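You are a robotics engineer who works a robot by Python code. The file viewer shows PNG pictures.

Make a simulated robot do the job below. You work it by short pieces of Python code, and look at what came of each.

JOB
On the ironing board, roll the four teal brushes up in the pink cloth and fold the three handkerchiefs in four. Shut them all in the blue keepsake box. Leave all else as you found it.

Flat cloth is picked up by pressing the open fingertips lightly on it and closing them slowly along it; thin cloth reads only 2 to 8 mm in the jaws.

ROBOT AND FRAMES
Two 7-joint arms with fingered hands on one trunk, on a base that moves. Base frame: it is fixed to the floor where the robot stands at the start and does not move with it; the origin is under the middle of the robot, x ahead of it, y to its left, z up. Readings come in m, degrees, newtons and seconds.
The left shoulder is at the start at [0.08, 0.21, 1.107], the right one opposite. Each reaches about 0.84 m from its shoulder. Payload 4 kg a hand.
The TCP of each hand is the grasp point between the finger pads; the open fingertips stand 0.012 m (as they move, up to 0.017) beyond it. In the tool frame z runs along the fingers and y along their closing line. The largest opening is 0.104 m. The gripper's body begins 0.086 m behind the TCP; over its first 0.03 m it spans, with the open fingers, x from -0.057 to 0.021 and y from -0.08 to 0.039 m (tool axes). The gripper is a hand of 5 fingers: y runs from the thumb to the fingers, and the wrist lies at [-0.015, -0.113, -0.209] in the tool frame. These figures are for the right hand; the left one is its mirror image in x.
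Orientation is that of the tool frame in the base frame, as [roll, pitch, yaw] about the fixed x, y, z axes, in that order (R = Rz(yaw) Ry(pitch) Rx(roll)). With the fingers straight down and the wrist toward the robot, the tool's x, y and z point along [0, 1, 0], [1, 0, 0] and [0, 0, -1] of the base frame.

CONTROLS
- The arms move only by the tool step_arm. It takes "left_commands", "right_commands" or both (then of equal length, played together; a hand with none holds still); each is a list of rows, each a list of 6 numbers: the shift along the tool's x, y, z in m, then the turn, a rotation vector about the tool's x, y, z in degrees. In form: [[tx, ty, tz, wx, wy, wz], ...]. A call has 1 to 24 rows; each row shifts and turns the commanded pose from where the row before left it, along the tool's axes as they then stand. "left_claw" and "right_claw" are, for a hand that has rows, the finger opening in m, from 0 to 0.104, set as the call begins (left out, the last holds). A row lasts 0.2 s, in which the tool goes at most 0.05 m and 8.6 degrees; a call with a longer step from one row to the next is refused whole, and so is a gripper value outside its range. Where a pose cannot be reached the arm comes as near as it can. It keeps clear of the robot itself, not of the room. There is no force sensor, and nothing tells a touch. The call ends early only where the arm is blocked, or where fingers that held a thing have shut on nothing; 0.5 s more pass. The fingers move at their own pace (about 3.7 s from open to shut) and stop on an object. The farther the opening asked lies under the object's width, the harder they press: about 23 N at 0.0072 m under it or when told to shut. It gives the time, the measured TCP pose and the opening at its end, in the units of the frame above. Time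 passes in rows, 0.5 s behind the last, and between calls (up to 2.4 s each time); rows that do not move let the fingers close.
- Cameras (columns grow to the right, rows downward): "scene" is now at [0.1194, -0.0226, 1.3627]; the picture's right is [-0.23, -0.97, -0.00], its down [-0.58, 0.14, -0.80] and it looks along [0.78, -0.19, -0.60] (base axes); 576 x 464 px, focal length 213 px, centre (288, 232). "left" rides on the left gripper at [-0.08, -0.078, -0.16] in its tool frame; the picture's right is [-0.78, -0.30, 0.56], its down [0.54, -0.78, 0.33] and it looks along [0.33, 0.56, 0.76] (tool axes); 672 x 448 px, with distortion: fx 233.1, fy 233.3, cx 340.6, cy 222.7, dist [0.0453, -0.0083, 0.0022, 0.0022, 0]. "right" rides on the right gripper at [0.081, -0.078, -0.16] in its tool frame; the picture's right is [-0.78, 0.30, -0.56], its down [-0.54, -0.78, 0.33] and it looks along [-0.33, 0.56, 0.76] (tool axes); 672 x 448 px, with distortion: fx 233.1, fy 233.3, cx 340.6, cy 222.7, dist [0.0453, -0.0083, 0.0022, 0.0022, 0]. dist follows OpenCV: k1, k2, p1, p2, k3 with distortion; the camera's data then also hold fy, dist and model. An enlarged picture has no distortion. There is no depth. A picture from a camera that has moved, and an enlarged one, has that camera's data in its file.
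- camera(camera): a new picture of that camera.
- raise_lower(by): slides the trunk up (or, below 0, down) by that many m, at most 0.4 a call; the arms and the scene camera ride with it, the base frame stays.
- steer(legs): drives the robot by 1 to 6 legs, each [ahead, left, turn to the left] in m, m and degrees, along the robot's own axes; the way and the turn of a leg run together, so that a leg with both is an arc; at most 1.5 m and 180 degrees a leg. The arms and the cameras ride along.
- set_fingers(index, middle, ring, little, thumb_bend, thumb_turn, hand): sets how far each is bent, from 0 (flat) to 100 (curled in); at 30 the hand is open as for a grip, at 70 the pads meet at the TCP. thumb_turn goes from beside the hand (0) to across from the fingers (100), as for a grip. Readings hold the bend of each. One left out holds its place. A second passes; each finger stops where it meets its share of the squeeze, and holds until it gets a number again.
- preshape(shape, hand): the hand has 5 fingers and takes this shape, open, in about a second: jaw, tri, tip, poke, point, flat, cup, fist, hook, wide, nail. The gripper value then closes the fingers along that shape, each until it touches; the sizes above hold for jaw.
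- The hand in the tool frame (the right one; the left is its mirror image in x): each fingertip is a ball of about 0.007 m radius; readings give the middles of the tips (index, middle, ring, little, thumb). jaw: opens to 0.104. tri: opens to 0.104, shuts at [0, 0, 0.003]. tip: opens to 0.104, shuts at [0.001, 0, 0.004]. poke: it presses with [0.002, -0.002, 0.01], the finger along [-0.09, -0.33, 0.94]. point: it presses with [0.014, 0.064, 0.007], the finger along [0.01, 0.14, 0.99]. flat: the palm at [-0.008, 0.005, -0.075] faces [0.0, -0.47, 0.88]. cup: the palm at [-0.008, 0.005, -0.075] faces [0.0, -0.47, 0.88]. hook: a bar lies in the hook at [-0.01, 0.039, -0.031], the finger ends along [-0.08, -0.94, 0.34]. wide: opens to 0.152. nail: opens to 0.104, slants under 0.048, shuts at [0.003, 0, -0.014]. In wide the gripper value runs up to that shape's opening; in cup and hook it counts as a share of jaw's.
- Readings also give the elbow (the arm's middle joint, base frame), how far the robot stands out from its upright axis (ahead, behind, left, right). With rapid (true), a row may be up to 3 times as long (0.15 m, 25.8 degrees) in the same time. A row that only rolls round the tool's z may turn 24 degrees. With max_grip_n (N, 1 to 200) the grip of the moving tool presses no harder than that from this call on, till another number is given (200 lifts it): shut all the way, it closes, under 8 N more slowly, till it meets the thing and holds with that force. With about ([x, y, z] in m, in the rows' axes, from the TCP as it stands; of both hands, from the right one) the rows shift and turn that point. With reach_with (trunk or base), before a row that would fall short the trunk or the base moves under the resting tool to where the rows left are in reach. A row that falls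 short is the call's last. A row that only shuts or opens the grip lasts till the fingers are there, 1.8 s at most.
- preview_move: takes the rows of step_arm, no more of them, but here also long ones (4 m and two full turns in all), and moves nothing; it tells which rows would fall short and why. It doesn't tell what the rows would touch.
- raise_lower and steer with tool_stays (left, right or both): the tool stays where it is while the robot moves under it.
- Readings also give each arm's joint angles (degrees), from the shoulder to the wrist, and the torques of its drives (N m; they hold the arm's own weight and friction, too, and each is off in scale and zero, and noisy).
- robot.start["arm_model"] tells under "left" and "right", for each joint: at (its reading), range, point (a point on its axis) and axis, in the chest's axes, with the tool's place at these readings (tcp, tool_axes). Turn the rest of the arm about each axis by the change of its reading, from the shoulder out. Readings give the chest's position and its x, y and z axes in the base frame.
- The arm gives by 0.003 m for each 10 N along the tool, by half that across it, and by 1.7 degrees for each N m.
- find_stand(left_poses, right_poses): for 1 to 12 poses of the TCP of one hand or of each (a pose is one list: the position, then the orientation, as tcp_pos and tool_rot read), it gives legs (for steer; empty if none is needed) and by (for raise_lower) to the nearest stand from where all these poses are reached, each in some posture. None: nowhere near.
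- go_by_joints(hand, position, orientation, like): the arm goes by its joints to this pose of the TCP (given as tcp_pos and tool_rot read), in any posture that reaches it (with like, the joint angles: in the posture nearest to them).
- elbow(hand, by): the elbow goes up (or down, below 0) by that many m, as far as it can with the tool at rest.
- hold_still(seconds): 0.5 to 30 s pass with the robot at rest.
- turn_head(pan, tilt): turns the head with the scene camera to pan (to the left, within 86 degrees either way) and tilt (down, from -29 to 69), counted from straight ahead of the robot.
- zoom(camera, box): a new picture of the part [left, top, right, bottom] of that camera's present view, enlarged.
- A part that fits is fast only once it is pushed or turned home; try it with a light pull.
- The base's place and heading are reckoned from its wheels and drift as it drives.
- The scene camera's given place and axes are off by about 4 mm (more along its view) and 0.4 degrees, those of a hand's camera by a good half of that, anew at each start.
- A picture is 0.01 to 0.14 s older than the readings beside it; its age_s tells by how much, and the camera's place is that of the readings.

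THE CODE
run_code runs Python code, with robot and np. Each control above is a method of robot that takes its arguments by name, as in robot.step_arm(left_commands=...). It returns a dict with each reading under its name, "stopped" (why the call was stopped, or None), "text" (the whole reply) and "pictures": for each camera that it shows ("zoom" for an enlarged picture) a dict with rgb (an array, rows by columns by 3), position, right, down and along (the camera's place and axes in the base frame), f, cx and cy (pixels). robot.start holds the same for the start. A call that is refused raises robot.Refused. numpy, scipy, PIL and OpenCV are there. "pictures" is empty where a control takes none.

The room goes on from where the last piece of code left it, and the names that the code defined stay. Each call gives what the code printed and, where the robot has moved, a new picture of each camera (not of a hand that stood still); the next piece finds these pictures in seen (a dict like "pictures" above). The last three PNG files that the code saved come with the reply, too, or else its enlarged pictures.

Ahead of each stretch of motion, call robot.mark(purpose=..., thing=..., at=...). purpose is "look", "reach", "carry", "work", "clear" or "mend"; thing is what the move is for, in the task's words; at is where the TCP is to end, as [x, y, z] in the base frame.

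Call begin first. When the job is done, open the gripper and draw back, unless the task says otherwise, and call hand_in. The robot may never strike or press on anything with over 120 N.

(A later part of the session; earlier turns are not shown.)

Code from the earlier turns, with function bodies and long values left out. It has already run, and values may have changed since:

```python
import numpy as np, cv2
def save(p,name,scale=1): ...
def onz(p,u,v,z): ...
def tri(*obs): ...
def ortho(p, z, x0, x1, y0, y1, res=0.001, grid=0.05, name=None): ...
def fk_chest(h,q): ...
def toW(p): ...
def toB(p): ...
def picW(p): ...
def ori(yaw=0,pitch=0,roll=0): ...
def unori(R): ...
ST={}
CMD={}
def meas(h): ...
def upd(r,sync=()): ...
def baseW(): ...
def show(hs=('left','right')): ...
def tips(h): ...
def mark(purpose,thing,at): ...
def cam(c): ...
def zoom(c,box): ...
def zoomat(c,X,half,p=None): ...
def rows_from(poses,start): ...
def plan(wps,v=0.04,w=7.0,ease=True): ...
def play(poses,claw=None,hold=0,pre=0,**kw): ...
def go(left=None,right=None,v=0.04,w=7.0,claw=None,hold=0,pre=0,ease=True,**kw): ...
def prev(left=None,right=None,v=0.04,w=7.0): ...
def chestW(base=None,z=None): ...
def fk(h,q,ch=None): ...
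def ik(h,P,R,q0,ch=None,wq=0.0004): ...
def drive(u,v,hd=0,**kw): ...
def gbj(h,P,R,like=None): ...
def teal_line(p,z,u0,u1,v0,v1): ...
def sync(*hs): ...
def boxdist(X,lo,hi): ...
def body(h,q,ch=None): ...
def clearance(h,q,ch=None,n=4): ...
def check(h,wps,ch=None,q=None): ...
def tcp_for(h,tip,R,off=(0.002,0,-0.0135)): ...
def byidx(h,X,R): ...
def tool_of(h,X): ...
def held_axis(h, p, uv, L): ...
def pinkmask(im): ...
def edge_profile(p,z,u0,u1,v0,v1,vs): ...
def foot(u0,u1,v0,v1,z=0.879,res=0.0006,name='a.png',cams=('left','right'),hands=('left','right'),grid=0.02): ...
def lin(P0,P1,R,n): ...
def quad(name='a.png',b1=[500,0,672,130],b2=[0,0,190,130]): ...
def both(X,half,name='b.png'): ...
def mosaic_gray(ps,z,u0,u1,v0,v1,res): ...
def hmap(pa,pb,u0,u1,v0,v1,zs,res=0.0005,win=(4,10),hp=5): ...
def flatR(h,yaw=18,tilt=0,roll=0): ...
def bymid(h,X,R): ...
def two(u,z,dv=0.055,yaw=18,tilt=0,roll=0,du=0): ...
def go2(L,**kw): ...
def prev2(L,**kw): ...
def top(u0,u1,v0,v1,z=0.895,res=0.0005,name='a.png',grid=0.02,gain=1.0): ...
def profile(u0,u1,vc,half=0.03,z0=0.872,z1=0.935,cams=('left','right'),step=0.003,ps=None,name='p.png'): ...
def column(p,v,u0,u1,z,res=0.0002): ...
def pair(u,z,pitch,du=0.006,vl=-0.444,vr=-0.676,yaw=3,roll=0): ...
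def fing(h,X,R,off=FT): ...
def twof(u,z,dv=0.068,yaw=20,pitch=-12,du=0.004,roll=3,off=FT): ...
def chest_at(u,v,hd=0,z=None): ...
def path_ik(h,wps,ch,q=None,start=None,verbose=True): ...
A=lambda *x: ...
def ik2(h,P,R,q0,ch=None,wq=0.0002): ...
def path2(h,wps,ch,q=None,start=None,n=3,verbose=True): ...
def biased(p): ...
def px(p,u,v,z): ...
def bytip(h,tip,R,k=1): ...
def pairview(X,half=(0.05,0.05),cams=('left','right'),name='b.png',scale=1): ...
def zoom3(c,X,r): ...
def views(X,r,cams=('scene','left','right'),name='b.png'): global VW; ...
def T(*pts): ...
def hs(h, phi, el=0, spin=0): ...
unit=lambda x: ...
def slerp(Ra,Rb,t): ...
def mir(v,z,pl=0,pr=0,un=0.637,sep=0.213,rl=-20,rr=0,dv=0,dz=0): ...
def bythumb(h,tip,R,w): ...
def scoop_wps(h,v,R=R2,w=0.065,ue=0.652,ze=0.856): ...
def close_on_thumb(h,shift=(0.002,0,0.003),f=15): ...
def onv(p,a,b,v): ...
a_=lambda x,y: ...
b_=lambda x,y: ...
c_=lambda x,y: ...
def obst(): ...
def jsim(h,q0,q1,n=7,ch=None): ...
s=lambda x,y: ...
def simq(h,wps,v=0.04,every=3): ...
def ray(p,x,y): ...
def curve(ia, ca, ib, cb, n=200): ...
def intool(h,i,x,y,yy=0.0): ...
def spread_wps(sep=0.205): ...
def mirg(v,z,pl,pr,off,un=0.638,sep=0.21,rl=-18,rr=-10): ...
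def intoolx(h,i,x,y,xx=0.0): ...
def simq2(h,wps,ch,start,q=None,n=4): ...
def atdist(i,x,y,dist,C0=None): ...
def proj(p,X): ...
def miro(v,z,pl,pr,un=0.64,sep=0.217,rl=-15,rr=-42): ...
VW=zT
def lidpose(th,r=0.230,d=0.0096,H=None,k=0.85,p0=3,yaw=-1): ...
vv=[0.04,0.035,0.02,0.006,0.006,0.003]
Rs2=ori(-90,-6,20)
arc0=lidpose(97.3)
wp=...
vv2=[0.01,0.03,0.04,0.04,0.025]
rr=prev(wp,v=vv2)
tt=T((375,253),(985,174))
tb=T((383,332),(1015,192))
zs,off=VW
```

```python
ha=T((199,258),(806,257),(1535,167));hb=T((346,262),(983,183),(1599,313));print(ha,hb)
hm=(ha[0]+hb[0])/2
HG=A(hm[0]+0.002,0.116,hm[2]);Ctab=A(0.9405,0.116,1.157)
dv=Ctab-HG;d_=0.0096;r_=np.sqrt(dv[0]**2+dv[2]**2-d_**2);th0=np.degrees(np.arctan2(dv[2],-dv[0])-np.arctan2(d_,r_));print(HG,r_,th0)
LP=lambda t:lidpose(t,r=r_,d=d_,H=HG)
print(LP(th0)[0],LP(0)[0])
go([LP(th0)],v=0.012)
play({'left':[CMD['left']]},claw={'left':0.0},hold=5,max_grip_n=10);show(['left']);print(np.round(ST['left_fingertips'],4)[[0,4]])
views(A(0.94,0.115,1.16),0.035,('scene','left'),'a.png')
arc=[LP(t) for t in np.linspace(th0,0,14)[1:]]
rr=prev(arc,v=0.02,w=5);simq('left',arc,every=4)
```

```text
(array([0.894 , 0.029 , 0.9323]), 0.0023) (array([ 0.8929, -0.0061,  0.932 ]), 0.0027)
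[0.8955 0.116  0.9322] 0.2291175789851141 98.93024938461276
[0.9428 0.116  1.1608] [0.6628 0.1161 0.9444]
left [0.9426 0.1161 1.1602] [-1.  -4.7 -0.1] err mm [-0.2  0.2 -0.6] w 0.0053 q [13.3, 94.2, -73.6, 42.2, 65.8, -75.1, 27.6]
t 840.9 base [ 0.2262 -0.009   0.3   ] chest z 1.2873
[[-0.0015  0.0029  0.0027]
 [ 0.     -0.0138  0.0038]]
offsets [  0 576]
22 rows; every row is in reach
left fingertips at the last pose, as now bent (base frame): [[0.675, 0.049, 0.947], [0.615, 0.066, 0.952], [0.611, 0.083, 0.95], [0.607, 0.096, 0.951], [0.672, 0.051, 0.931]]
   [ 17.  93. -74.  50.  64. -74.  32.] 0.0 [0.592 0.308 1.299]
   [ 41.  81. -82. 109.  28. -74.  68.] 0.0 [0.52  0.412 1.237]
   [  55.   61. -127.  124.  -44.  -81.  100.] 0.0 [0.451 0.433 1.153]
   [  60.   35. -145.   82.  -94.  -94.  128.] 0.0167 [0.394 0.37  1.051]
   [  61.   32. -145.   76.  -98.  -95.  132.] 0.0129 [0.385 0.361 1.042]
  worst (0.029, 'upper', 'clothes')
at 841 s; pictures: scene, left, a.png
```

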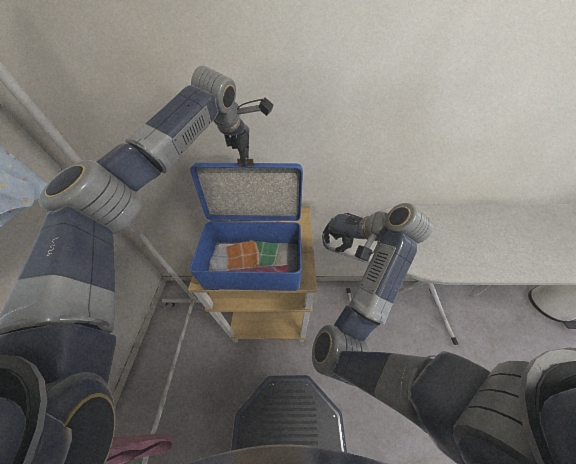

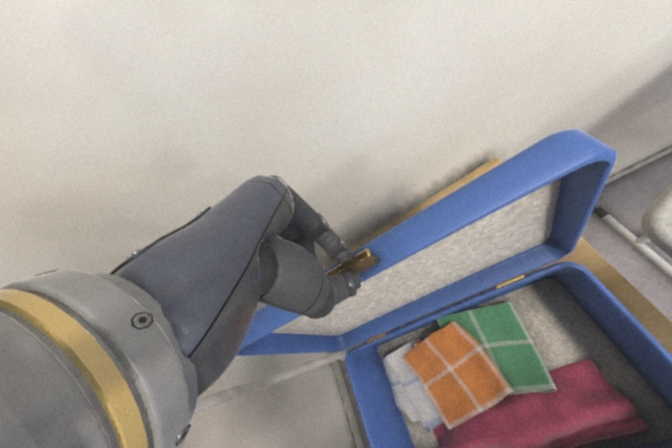

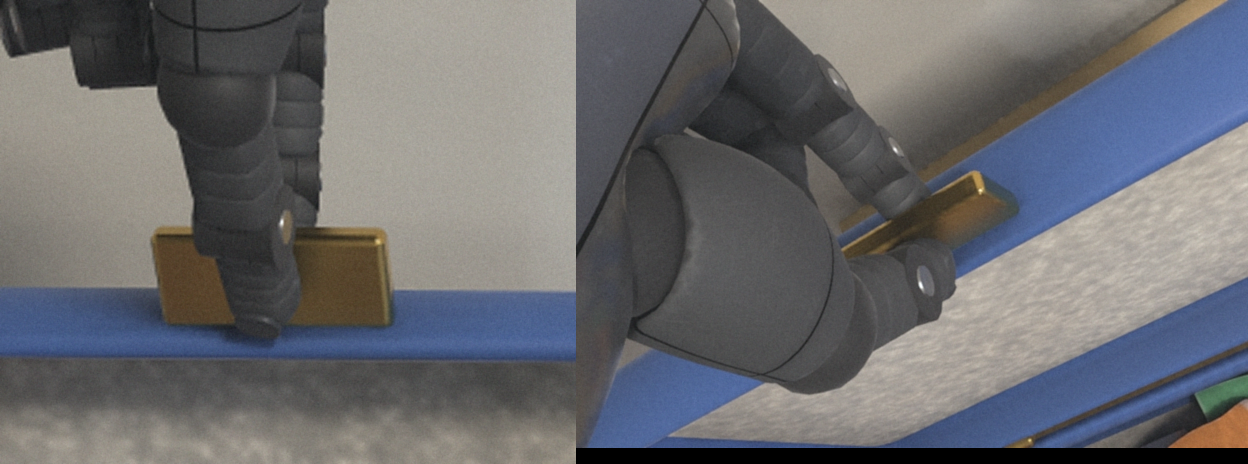

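```python
mark('work','lid of the blue keepsake box',LP(0)[0])
views(A(0.78,-0.055,0.87),np.array([0.12,0.02,0.07]),('scene','right'),'c.png')
go([LP(t) for t in (94,89,84)],v=0.012,w=4);show(['left']);print(np.round(ST['left_fingertips'],4)[[0,4]])
views(A(0.78,-0.055,0.87),np.array([0.12,0.02,0.07]),('scene','right'),'a.png')
```

```text
offsets [  0 576]
left [0.8826 0.1176 1.1642] [-0.9  8.   0. ] err mm [ 0.2  1.6 -1.1] w 0.0053 q [29.8, 91.3, -76.5, 78.8, 55.0, -72.8, 49.3]
t 842.7 base [ 0.2262 -0.009   0.3   ] chest z 1.285
[[-0.0016  0.0041  0.0032]
 [-0.0004 -0.0127  0.0019]]
offsets [  0 576]
at 843 s; pictures: scene, left, c.png, a.png
```

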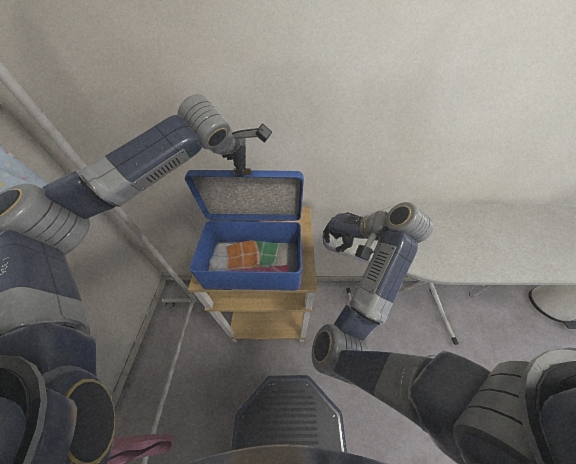

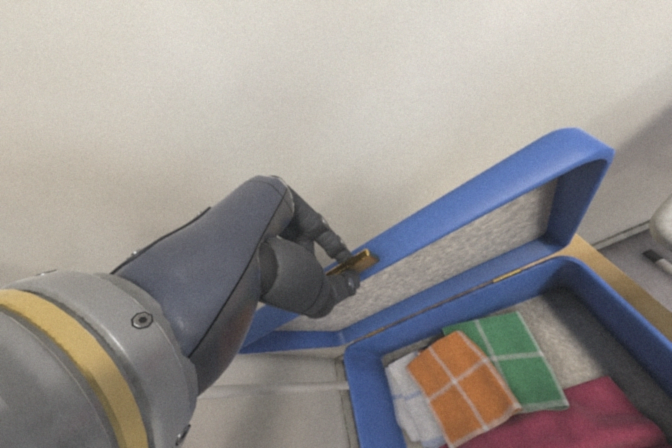

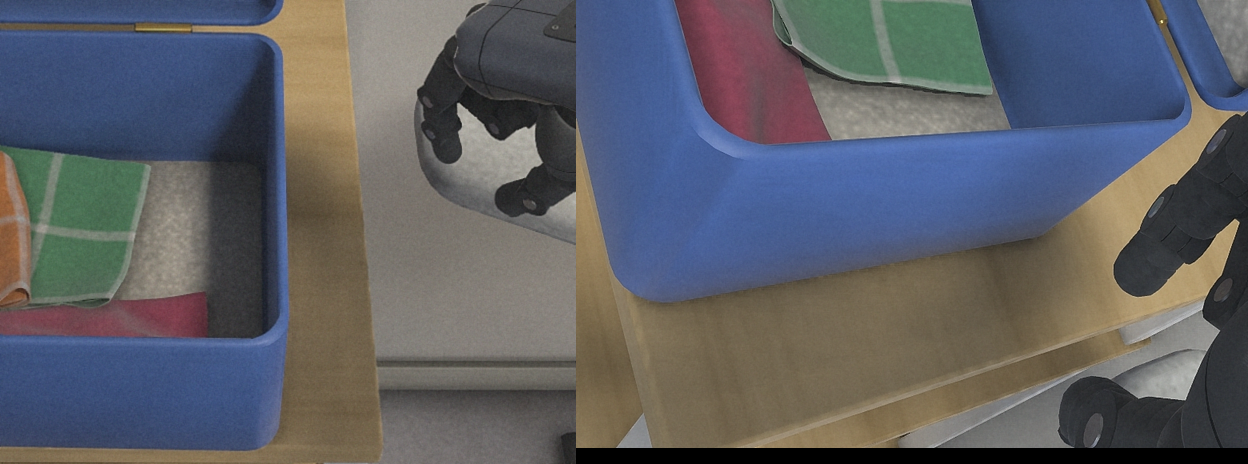

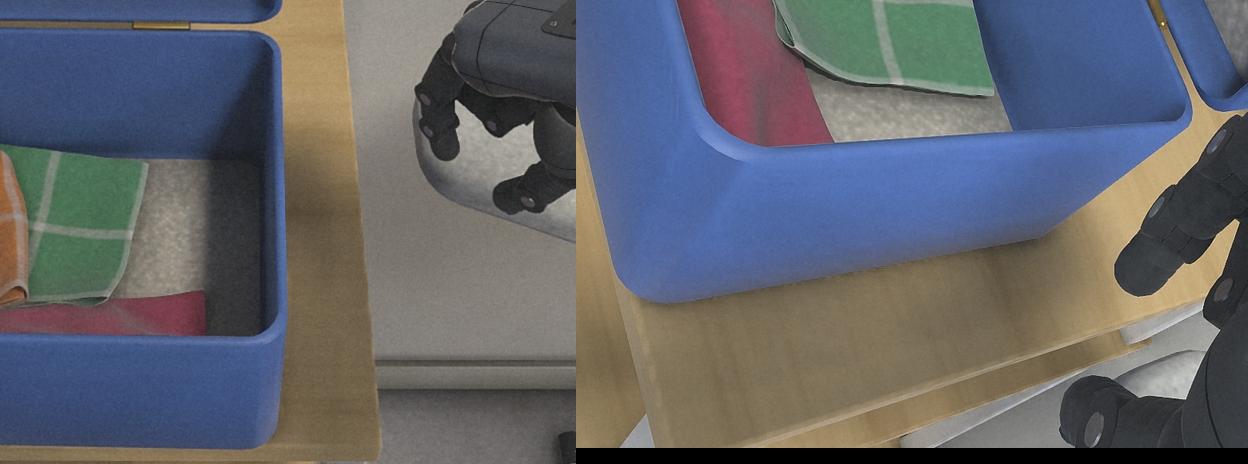

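```python
r_=r_+0.001
arc=[LP(t) for t in np.linspace(84,3,12)[1:]]
rr=prev(arc,v=0.02,w=5)
if 'every row is in reach' in rr['text']:
    go(arc,v=0.02,w=5);show(['left']);print(np.round(ST['left_fingertips'],4)[[0,4]],toW(ST['left_elbow']).round(3))
    views(A(0.675,0.116,0.935),0.04,('left','right'),'a.png')
```

```text
19 rows; every row is in reach
left fingertips at the last pose, as now bent (base frame): [[0.675, 0.048, 0.96], [0.614, 0.065, 0.967], [0.609, 0.083, 0.968], [0.605, 0.096, 0.967], [0.67, 0.051, 0.944]]
left [0.6611 0.1185 0.9584] [-0.9 77.3  0.5] err mm [-1.6  2.4  1.8] w 0.0025 q [27.4, -28.6, -23.9, 84.7, -12.8, 55.4, -0.4]
t 848.1 base [ 0.2262 -0.009   0.3   ] chest z 1.2873
[[-0.0024  0.0046  0.0041]
 [-0.0002 -0.013   0.0029]] [0.165 0.135 1.033]
offsets [  0 672]
at 848 s; pictures: scene, left, a.png
```

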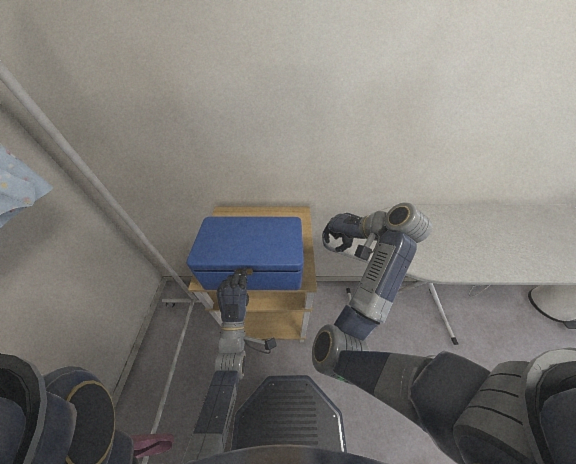

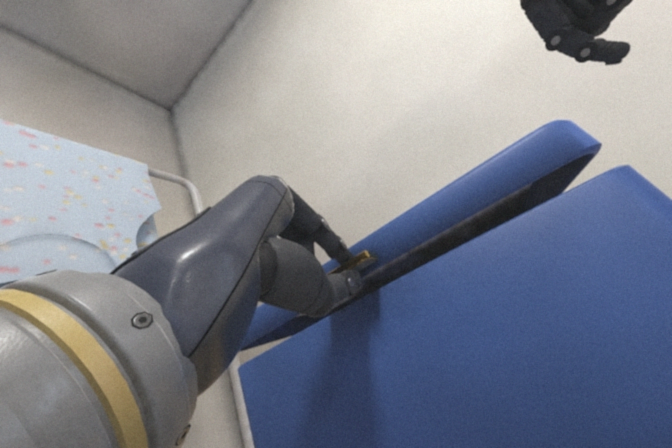

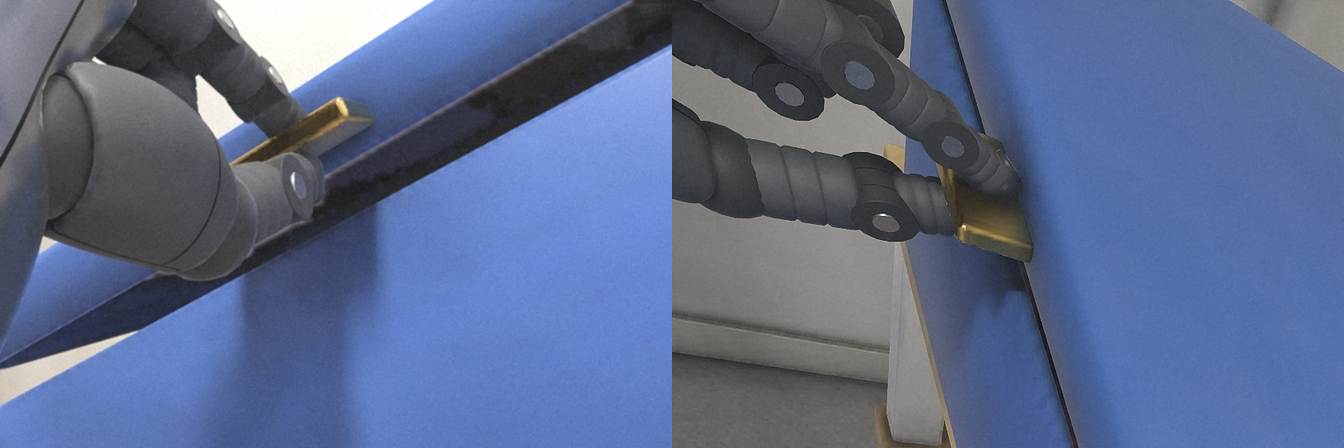

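```python
P,R=LP(0)
tq0=np.array(ST['left_joint torques']) if 'left_joint torques' in ST else None
go([(P+A(0,0,-0.002),R)],v=0.004,hold=1);show(['left']);print(np.round(ST['left_fingertips'],4)[[0,4]])
print([k for k in ST if 'torq' in k])
views(A(0.675,0.116,0.935),0.04,('left','right'),'a.png')
views(A(0.78,-0.055,0.935),np.array([0.12,0.01,0.02]),('scene','right'),'b.png')
```

```text
left [0.6603 0.1181 0.9443] [ 0.9 79.5 -1.6] err mm [-1.4  2.   1.9] w 0.0034 q [28.1, -26.0, -24.6, 78.6, -11.6, 61.3, -0.9]
t 849.6 base [ 0.2262 -0.009   0.3   ] chest z 1.2873
[[-0.0024  0.0046  0.0041]
 [-0.0002 -0.013   0.0029]]
['left_joint torques', 'right_joint torques']
offsets [  0 672]
offsets [  0 576]
at 850 s; pictures: scene, left, a.png, b.png
```

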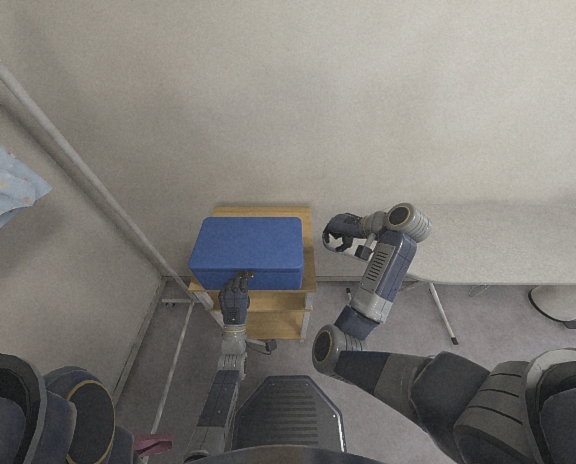

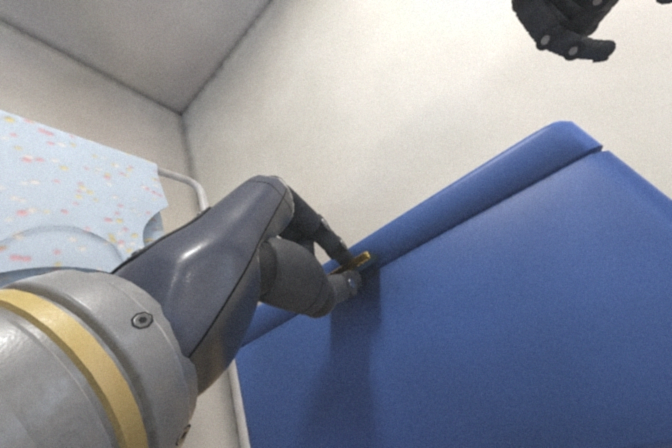

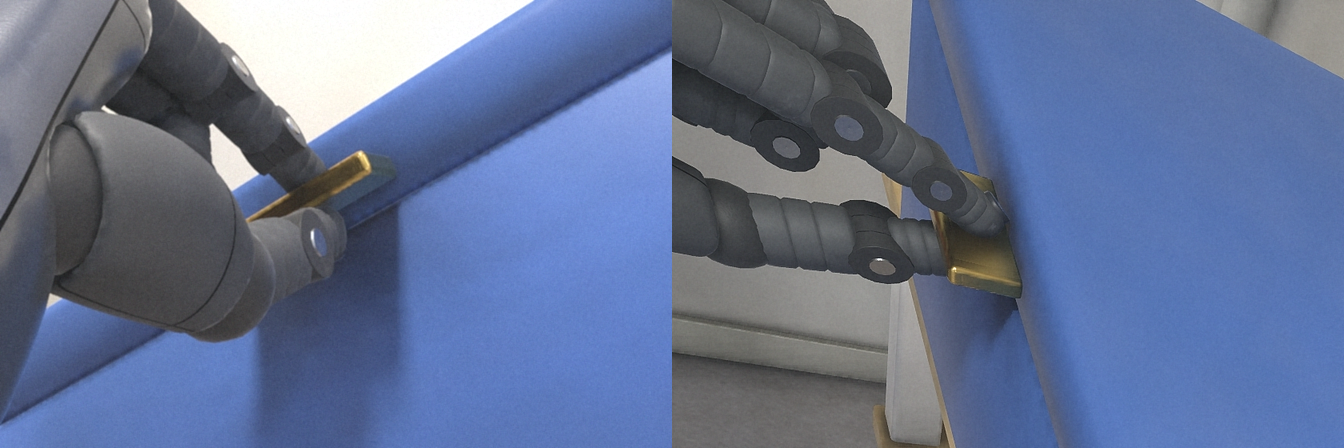

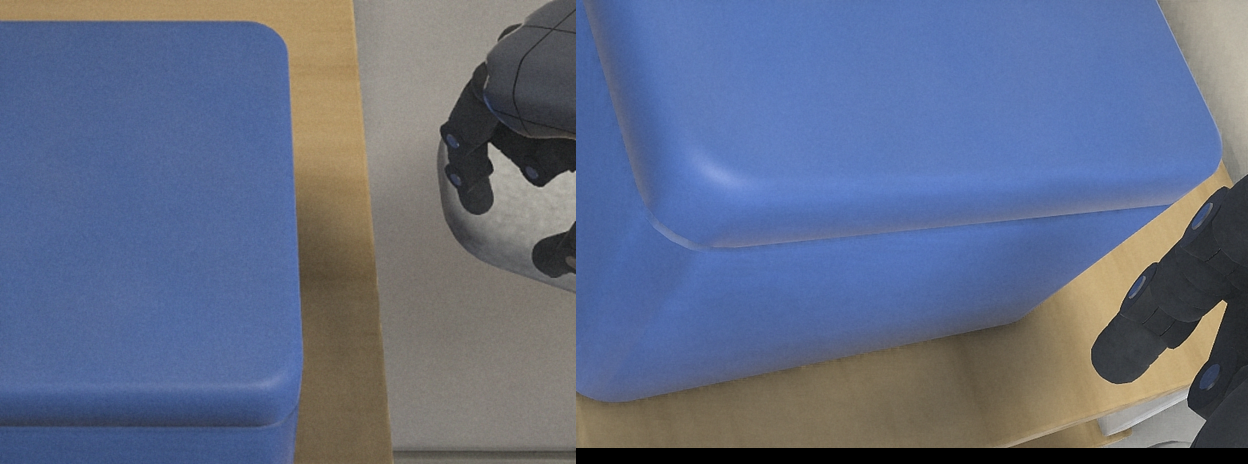

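```python
import inspect
print(CMD)
show()
```

```text
{'left': (array([0.6618, 0.1161, 0.9424]), array([[ 0.0175,  0.1822,  0.9831],
       [ 0.9998, -0.0032, -0.0172],
       [ 0.    ,  0.9833, -0.1822]])), 'right': (array([ 0.72  , -0.1484,  1.0115]), array([[-0.7083,  0.6987,  0.1007],
       [ 0.7059,  0.7014,  0.0986],
       [-0.0017,  0.1409, -0.99  ]]))}
left [0.6603 0.1181 0.9443] [ 0.9 79.5 -1.6] err mm [-1.4  2.   1.9] w 0.0034 q [28.1, -26.0, -24.6, 78.6, -11.6, 61.3, -0.9]
right [ 0.7216 -0.1483  1.0111] [45.1  8.  -0.1] err mm [ 1.6  0.2 -0.4] w 0.0236 q [-34.4, 33.5, 54.0, 104.7, 13.8, -104.0, -59.0]
t 849.6 base [ 0.2262 -0.009   0.3   ] chest z 1.2873
at 850 s; pictures: none, as the robot has not moved
```

```python
from PIL import Image
s1=robot.camera(camera='scene')['pictures']['scene']
s2=robot.camera(camera='left')['pictures']['left']
s3=robot.camera(camera='right')['pictures']['right']
Image.fromarray(np.asarray(s1['rgb']).astype(np.uint8)).resize((1152,928)).save('a.png')
Image.fromarray(np.hstack([np.asarray(s2['rgb']),np.asarray(s3['rgb'])]).astype(np.uint8)).save('b.png')
zs=views([0.80,0.117,0.90],0.3,cams=('scene',),name='c.png')
```

```text
offsets [0]
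at 850 s; pictures: a.png, b.png, c.png
```

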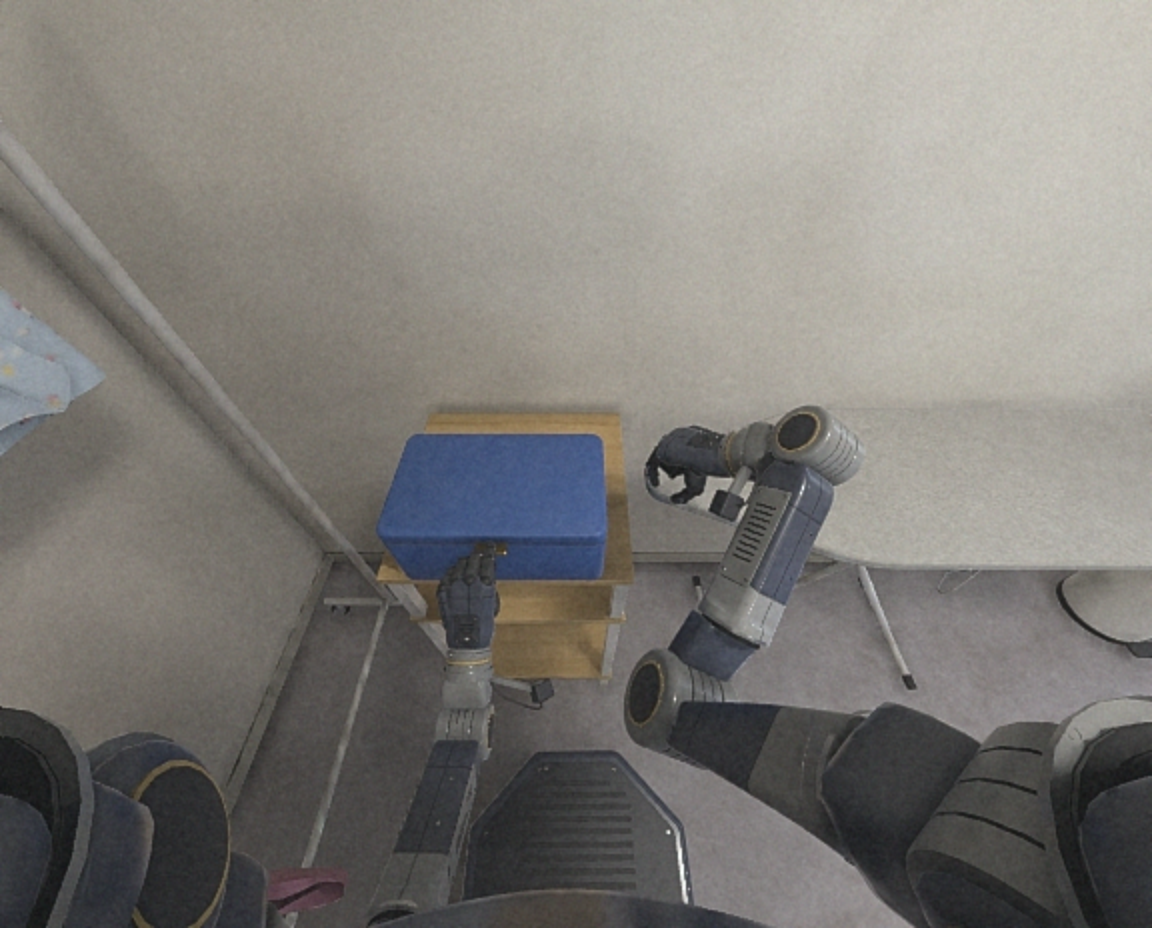

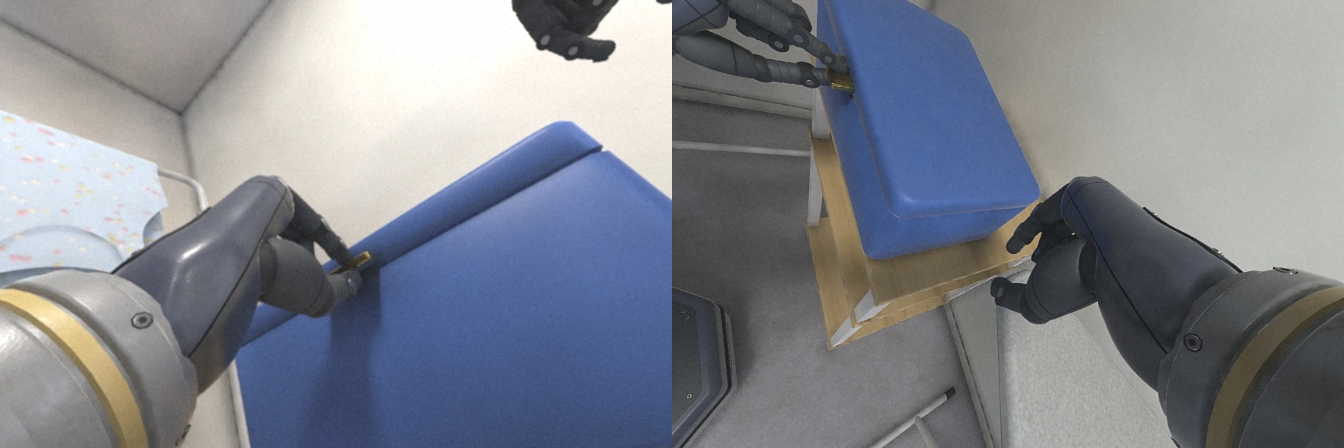

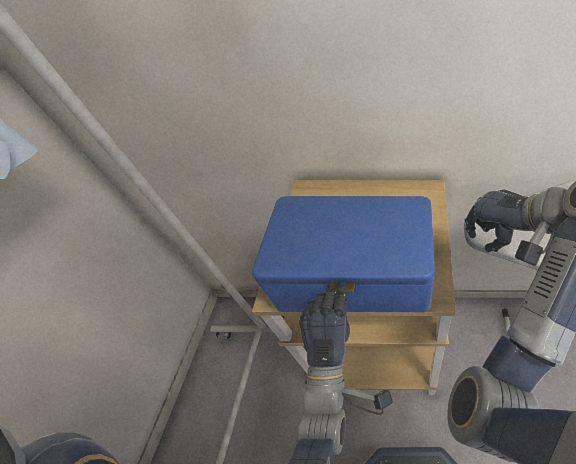

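```python
s0=robot.start['pictures']['scene']
Image.fromarray(np.asarray(s0['rgb']).astype(np.uint8)).resize((1728,1392),Image.BICUBIC).crop((0,300,1000,1100)).save('a.png')
z=robot.zoom(camera='right',box=[120,20,400,280])['pictures']['zoom']
Image.fromarray(np.asarray(z['rgb']).astype(np.uint8)).save('b.png')
z=robot.zoom(camera='left',box=[300,100,640,327])['pictures']['zoom']
Image.fromarray(np.asarray(z['rgb']).astype(np.uint8)).save('c.png')
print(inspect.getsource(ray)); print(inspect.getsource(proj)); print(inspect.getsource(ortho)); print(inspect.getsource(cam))
```

```text
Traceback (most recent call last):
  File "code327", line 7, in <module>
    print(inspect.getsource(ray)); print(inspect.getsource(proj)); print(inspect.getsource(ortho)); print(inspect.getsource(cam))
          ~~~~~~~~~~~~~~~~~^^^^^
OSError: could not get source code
at 850 s; pictures: a.png, b.png, c.png
```

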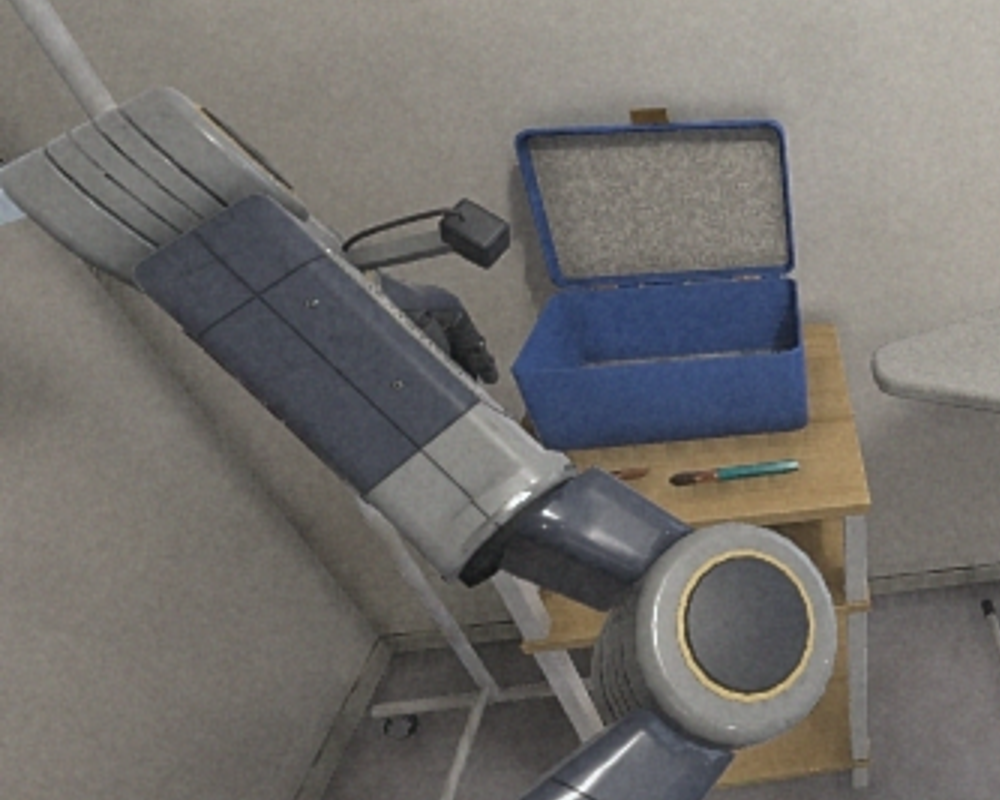

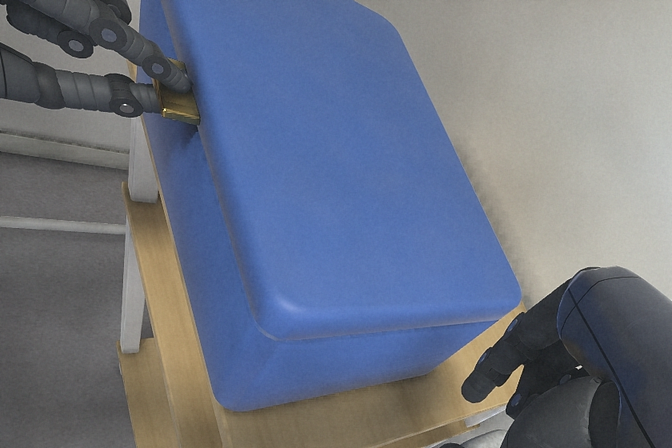

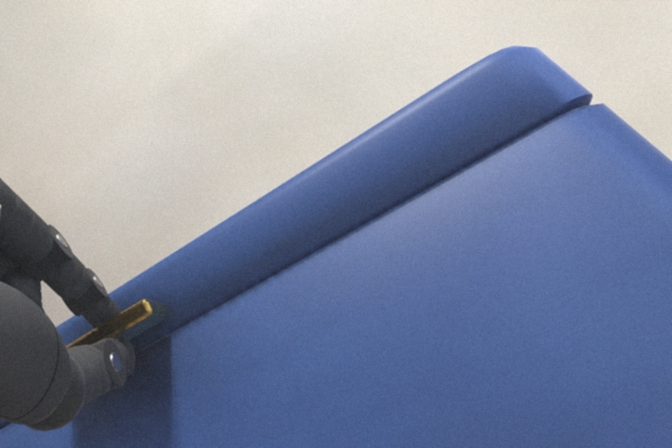

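```python
z=robot.zoom(camera='left',box=[545,110,657,185])['pictures']['zoom']
Image.fromarray(np.asarray(z['rgb']).astype(np.uint8)).save('a.png')
print(z['f'],z['position'])
z=robot.zoom(camera='right',box=[200,170,380,290])['pictures']['zoom']
Image.fromarray(np.asarray(z['rgb']).astype(np.uint8)).save('b.png')
z=robot.zoom(camera='left',box=[300,220,412,295])['pictures']['zoom']
Image.fromarray(np.asarray(z['rgb']).astype(np.uint8)).save('c.png')
```

```text
1437.9 [ 0.4899 -0.0083  0.8969]
at 850 s; pictures: a.png, b.png, c.png
```

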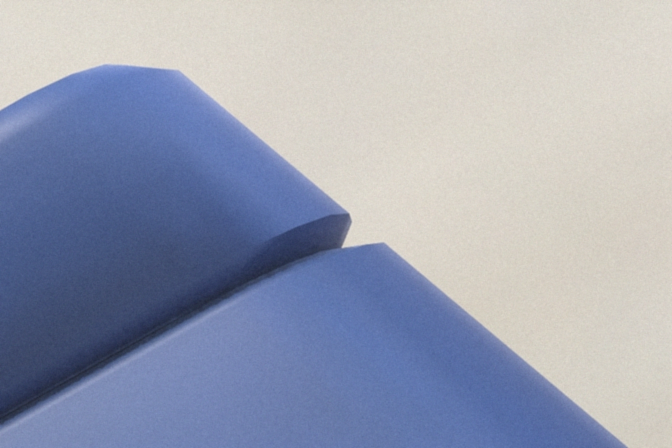

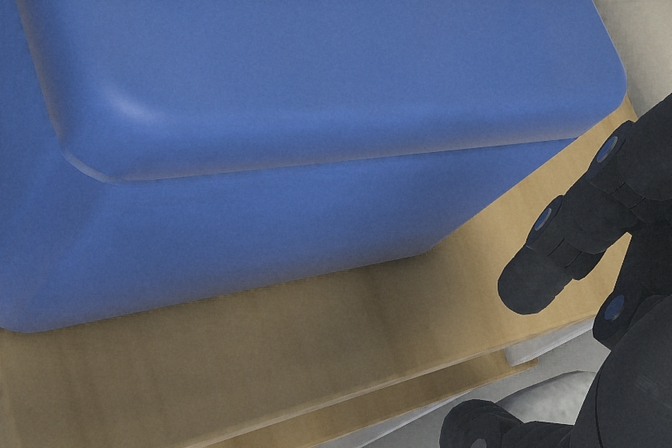

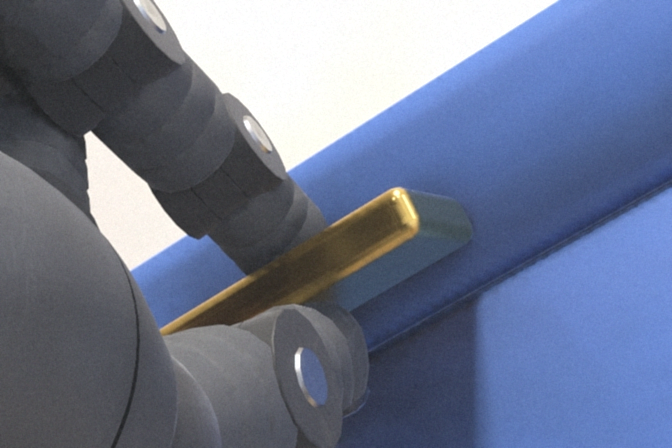

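```python
P0,R_=CMD['left']
Pe=P0+np.array([0.148,0.0,0.0008])
rr=prev(left=[(Pe,R_)],v=0.01)
im,zz=top(0.6,1.14,-0.15,0.42,z=0.96,res=0.001,name='a.png',grid=0.05)
im,zz=top(0.6,1.14,-0.15,0.42,z=0.803,res=0.001,name='b.png',grid=0.05)
```

```text
17 rows; every row is in reach
left fingertips at the last pose, as now bent (base frame): [[0.822, 0.035, 0.947], [0.761, 0.052, 0.951], [0.756, 0.069, 0.952], [0.752, 0.082, 0.95], [0.818, 0.037, 0.93]]
at 850 s; pictures: scene, a.png, b.png
```

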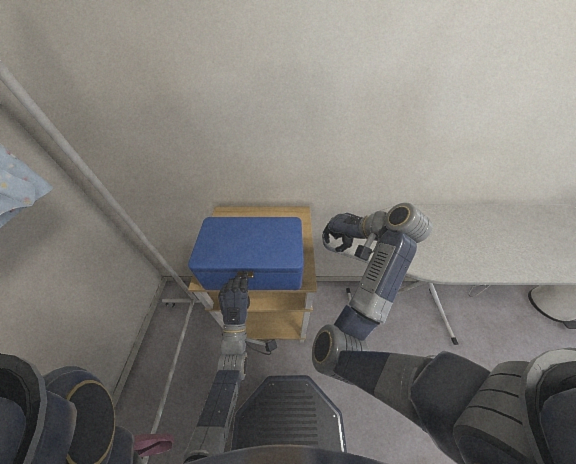

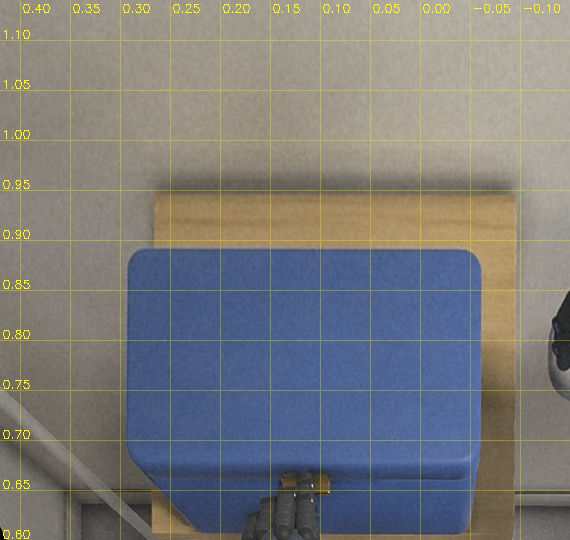

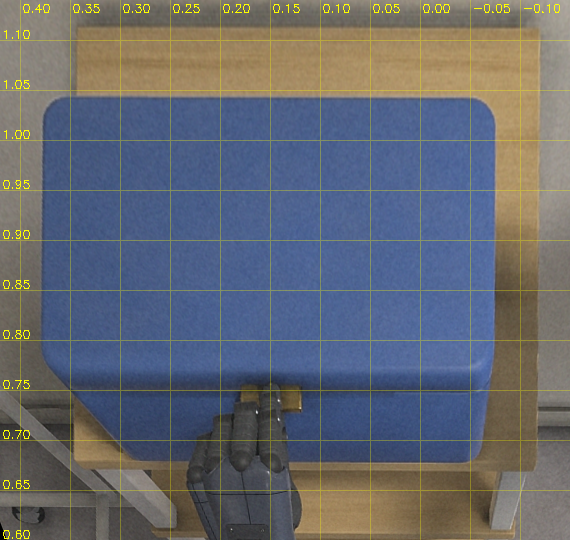

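```python
s0d=dict(robot.start['pictures']['scene'])
mark('carry','blue keepsake box (back to its place)',Pe)
Pm=P0+(Pe-P0)*0.5
r=go(left=[(Pm,R_)],v=0.009)
show(('left',))
im,zz=top(0.6,1.14,-0.15,0.42,z=0.96,res=0.001,name='a.png',grid=0.05)
```

```text
left [0.733  0.1151 0.9442] [ 0.1 79.5 -1.1] err mm [-2.8 -1.   1.4] w 0.0034 q [33.6, -12.6, -37.4, 71.0, -1.7, 55.7, -6.6]
t 852.0 base [ 0.2262 -0.009   0.3   ] chest z 1.2873
at 852 s; pictures: scene, left, a.png
```

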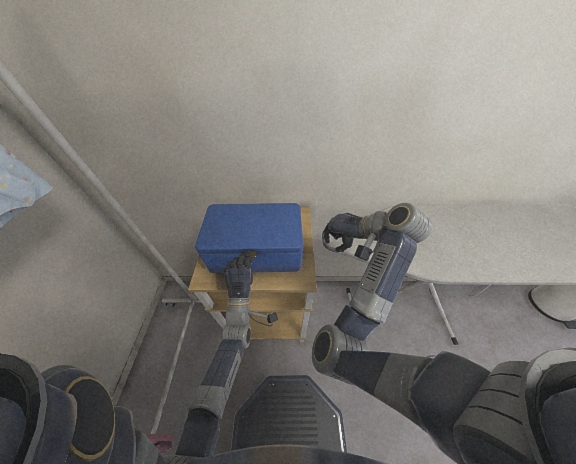

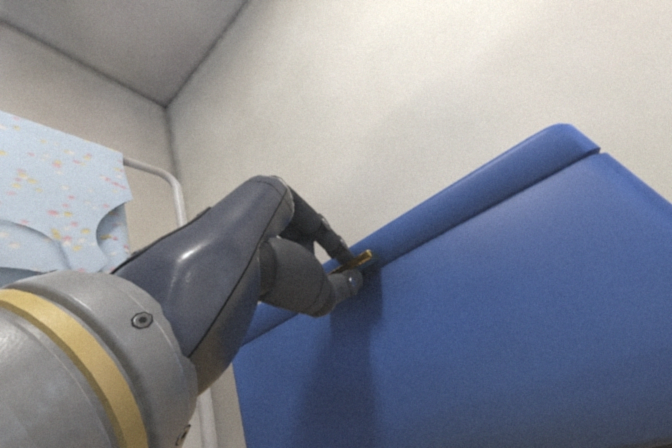

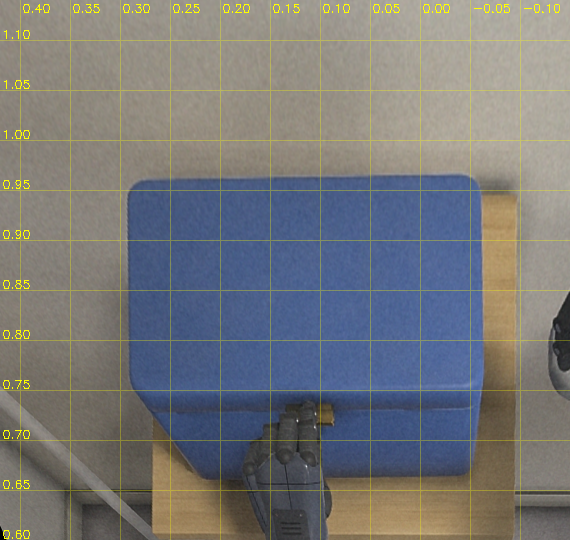

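```python
s0w=picW(robot.start['pictures']['scene'])
_=ortho(s0w,0.803,0.6,1.14,-0.15,0.42,res=0.001,grid=0.05,name='a.png')
im,zz=top(0.6,1.14,-0.15,0.42,z=0.803,res=0.001,name='b.png',grid=0.05)
```

```text
at 852 s; pictures: a.png, b.png
```

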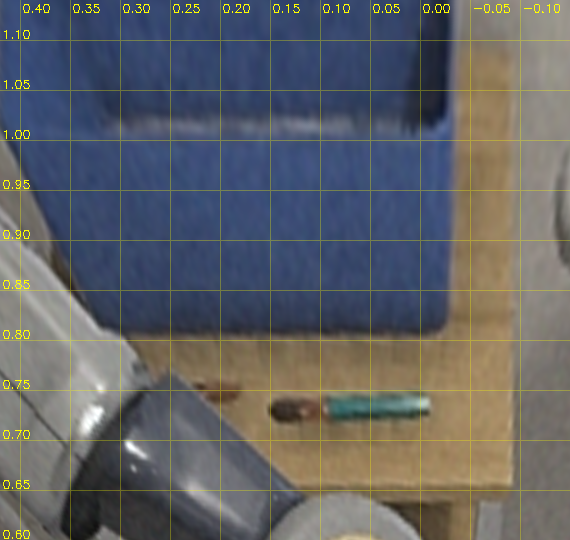

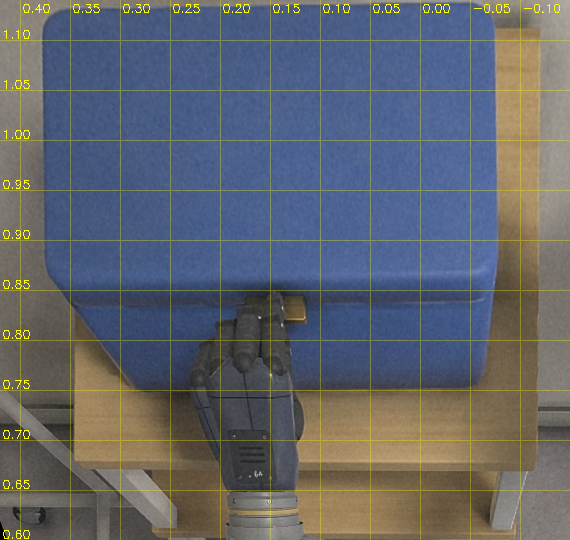

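```python
Pe=CMD['left'][0]+np.array([0.079,0.006,0.0])
rr=prev(left=[(Pe,R_)],v=0.009)
assert 'every row is in reach' in rr['text']
mark('carry','blue keepsake box (back to its place)',Pe)
r=go(left=[(Pe,R_)],v=0.009)
show(('left',))
im,zz=top(0.6,1.14,-0.15,0.42,z=0.96,res=0.001,name='a.png',grid=0.05)
im,zz=top(0.6,1.14,-0.15,0.42,z=0.803,res=0.001,name='b.png',grid=0.05)
```

```text
11 rows; every row is in reach
left fingertips at the last pose, as now bent (base frame): [[0.828, 0.04, 0.946], [0.766, 0.057, 0.951], [0.761, 0.075, 0.951], [0.757, 0.087, 0.95], [0.824, 0.042, 0.929]]
left [0.8123 0.1221 0.9442] [ 1.2 79.5 -2.2] err mm [-2.5  0.1  1.4] w 0.0031 q [28.9, 6.5, -48.6, 59.0, 23.2, 55.5, -17.4]
t 854.5 base [ 0.2262 -0.009   0.3   ] chest z 1.2873
at 855 s; pictures: scene, left, a.png, b.png
```

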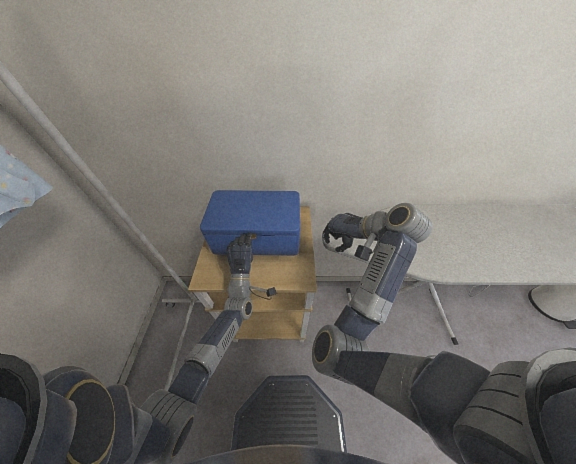

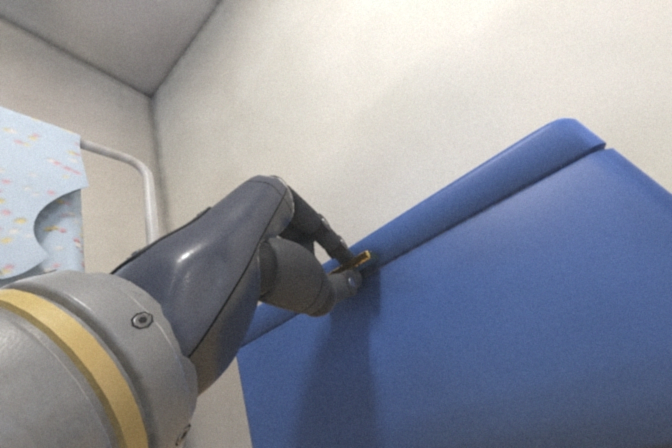

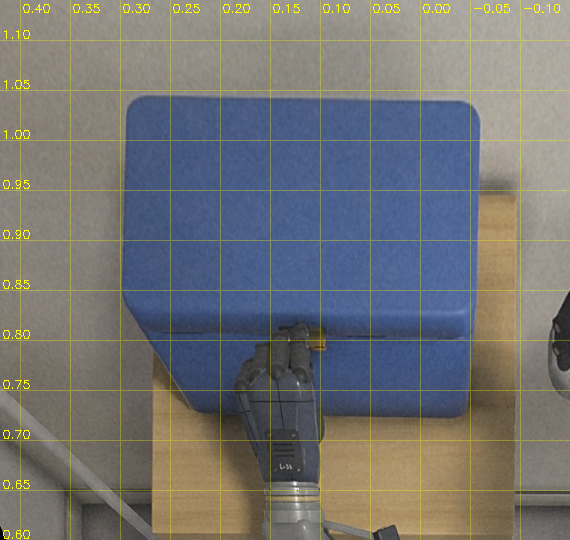

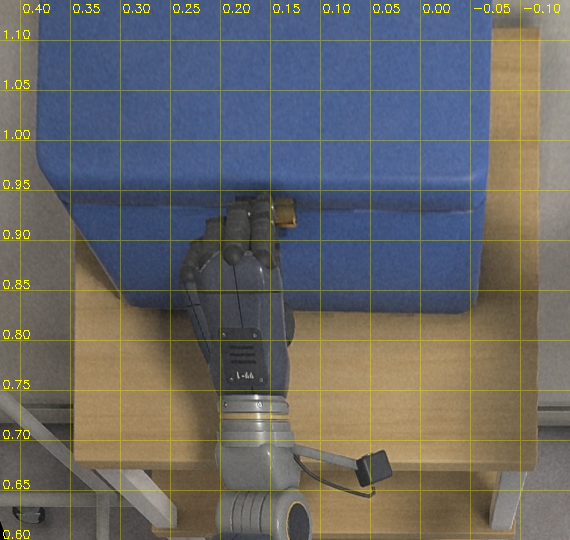

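```python
PL,RL=CMD['left'];PR,RR=CMD['right']
wl=[(PL+np.array([-0.045,0,0.003]),RL),(np.array([0.70,0.12,1.0]),ori(0,72,0))]
wr=[(PR+np.array([-0.02,-0.01,0.015]),RR),(np.array([0.66,-0.18,1.05]),ori(45,15,0))]
rr=prev(left=wl,right=wr,v=0.02)
simq('left',wl,v=0.02)
simq('right',wr,v=0.02)
```

```text
9 rows; every row is in reach
left fingertips at the last pose, as now bent (base frame): [[0.714, 0.049, 1.002], [0.653, 0.065, 1.015], [0.648, 0.083, 1.017], [0.644, 0.095, 1.016], [0.708, 0.052, 0.987]]
right fingertips at the last pose, as now bent (base frame): [[0.655, -0.232, 1.051], [0.634, -0.26, 1.095], [0.64, -0.277, 1.101], [0.645, -0.287, 1.107], [0.626, -0.256, 1.041]]
   [ 29.   6. -49.  59.  22.  56. -17.] 0.0 [0.317 0.224 0.987]
   [ 33.  -7. -40.  69.   4.  53.  -9.] 0.0 [0.258 0.184 0.991]
   [ 28. -21. -30.  87.  -6.  43.  -5.] 0.0 [0.197 0.153 1.012]
   [ 26. -26. -28.  96.  -8.  36.  -5.] 0.0 [0.173 0.146 1.025]
  worst (-0.04, 'j7', 'bfront')
   [ -34.   33.   54.  106.   14. -105.  -59.] 0.0 [ 0.428 -0.118  1.031]
   [ -31.   31.   55.  115.   21. -113.  -58.] 0.0 [ 0.423 -0.13   1.024]
   [ -26.   25.   53.  119.   32. -113.  -55.] 0.0 [ 0.406 -0.153  1.011]
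  worst (0.135, 'hand', 'bright')
at 855 s; pictures: scene
```

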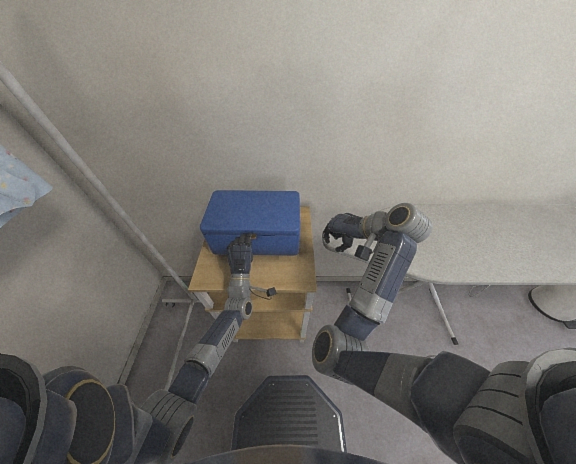

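```python
wl=[(PL+np.array([-0.045,0,0.003]),RL),(np.array([0.715,0.13,0.995]),ori(0,72,0))]
wr=[(PR+np.array([-0.02,-0.01,0.015]),RR),(np.array([0.67,-0.175,1.045]),ori(45,12,0))]
rr=prev(left=wl,right=wr,v=0.02)
assert 'every row is in reach' in rr['text']
mark('clear','blue keepsake box',wl[-1][0])
r=go(left=wl,right=wr,v=0.018,claw={'left':0.045,'right':0.05},pre=4)
show()
zs=views([0.90,0.117,0.90],0.22,cams=('scene','left','right'),name='b.png')
```

```text
8 rows; every row is in reach
left fingertips at the last pose, as now bent (base frame): [[0.73, 0.058, 0.997], [0.669, 0.074, 1.01], [0.664, 0.091, 1.012], [0.66, 0.104, 1.011], [0.724, 0.06, 0.982]]
right fingertips at the last pose, as now bent (base frame): [[0.666, -0.228, 1.045], [0.646, -0.255, 1.091], [0.653, -0.271, 1.097], [0.658, -0.281, 1.103], [0.636, -0.252, 1.037]]
left [0.7152 0.1304 0.9946] [-0.2 71.9  0.3] err mm [ 0.2  0.4 -0.4] w 0.0453 q [31.6, -24.1, -29.3, 94.0, -13.2, 35.9, 1.1]
right [ 0.6718 -0.1756  1.0444] [44.9 11.7  0.1] err mm [ 1.8 -0.6 -0.6] w 0.0493 q [-32.1, 31.1, 58.4, 116.9, 21.5, -114.8, -58.9]
t 858.6 base [ 0.2262 -0.009   0.3   ] chest z 1.2878
offsets [   0  576 1248]
at 859 s; pictures: scene, right, left, b.png
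```

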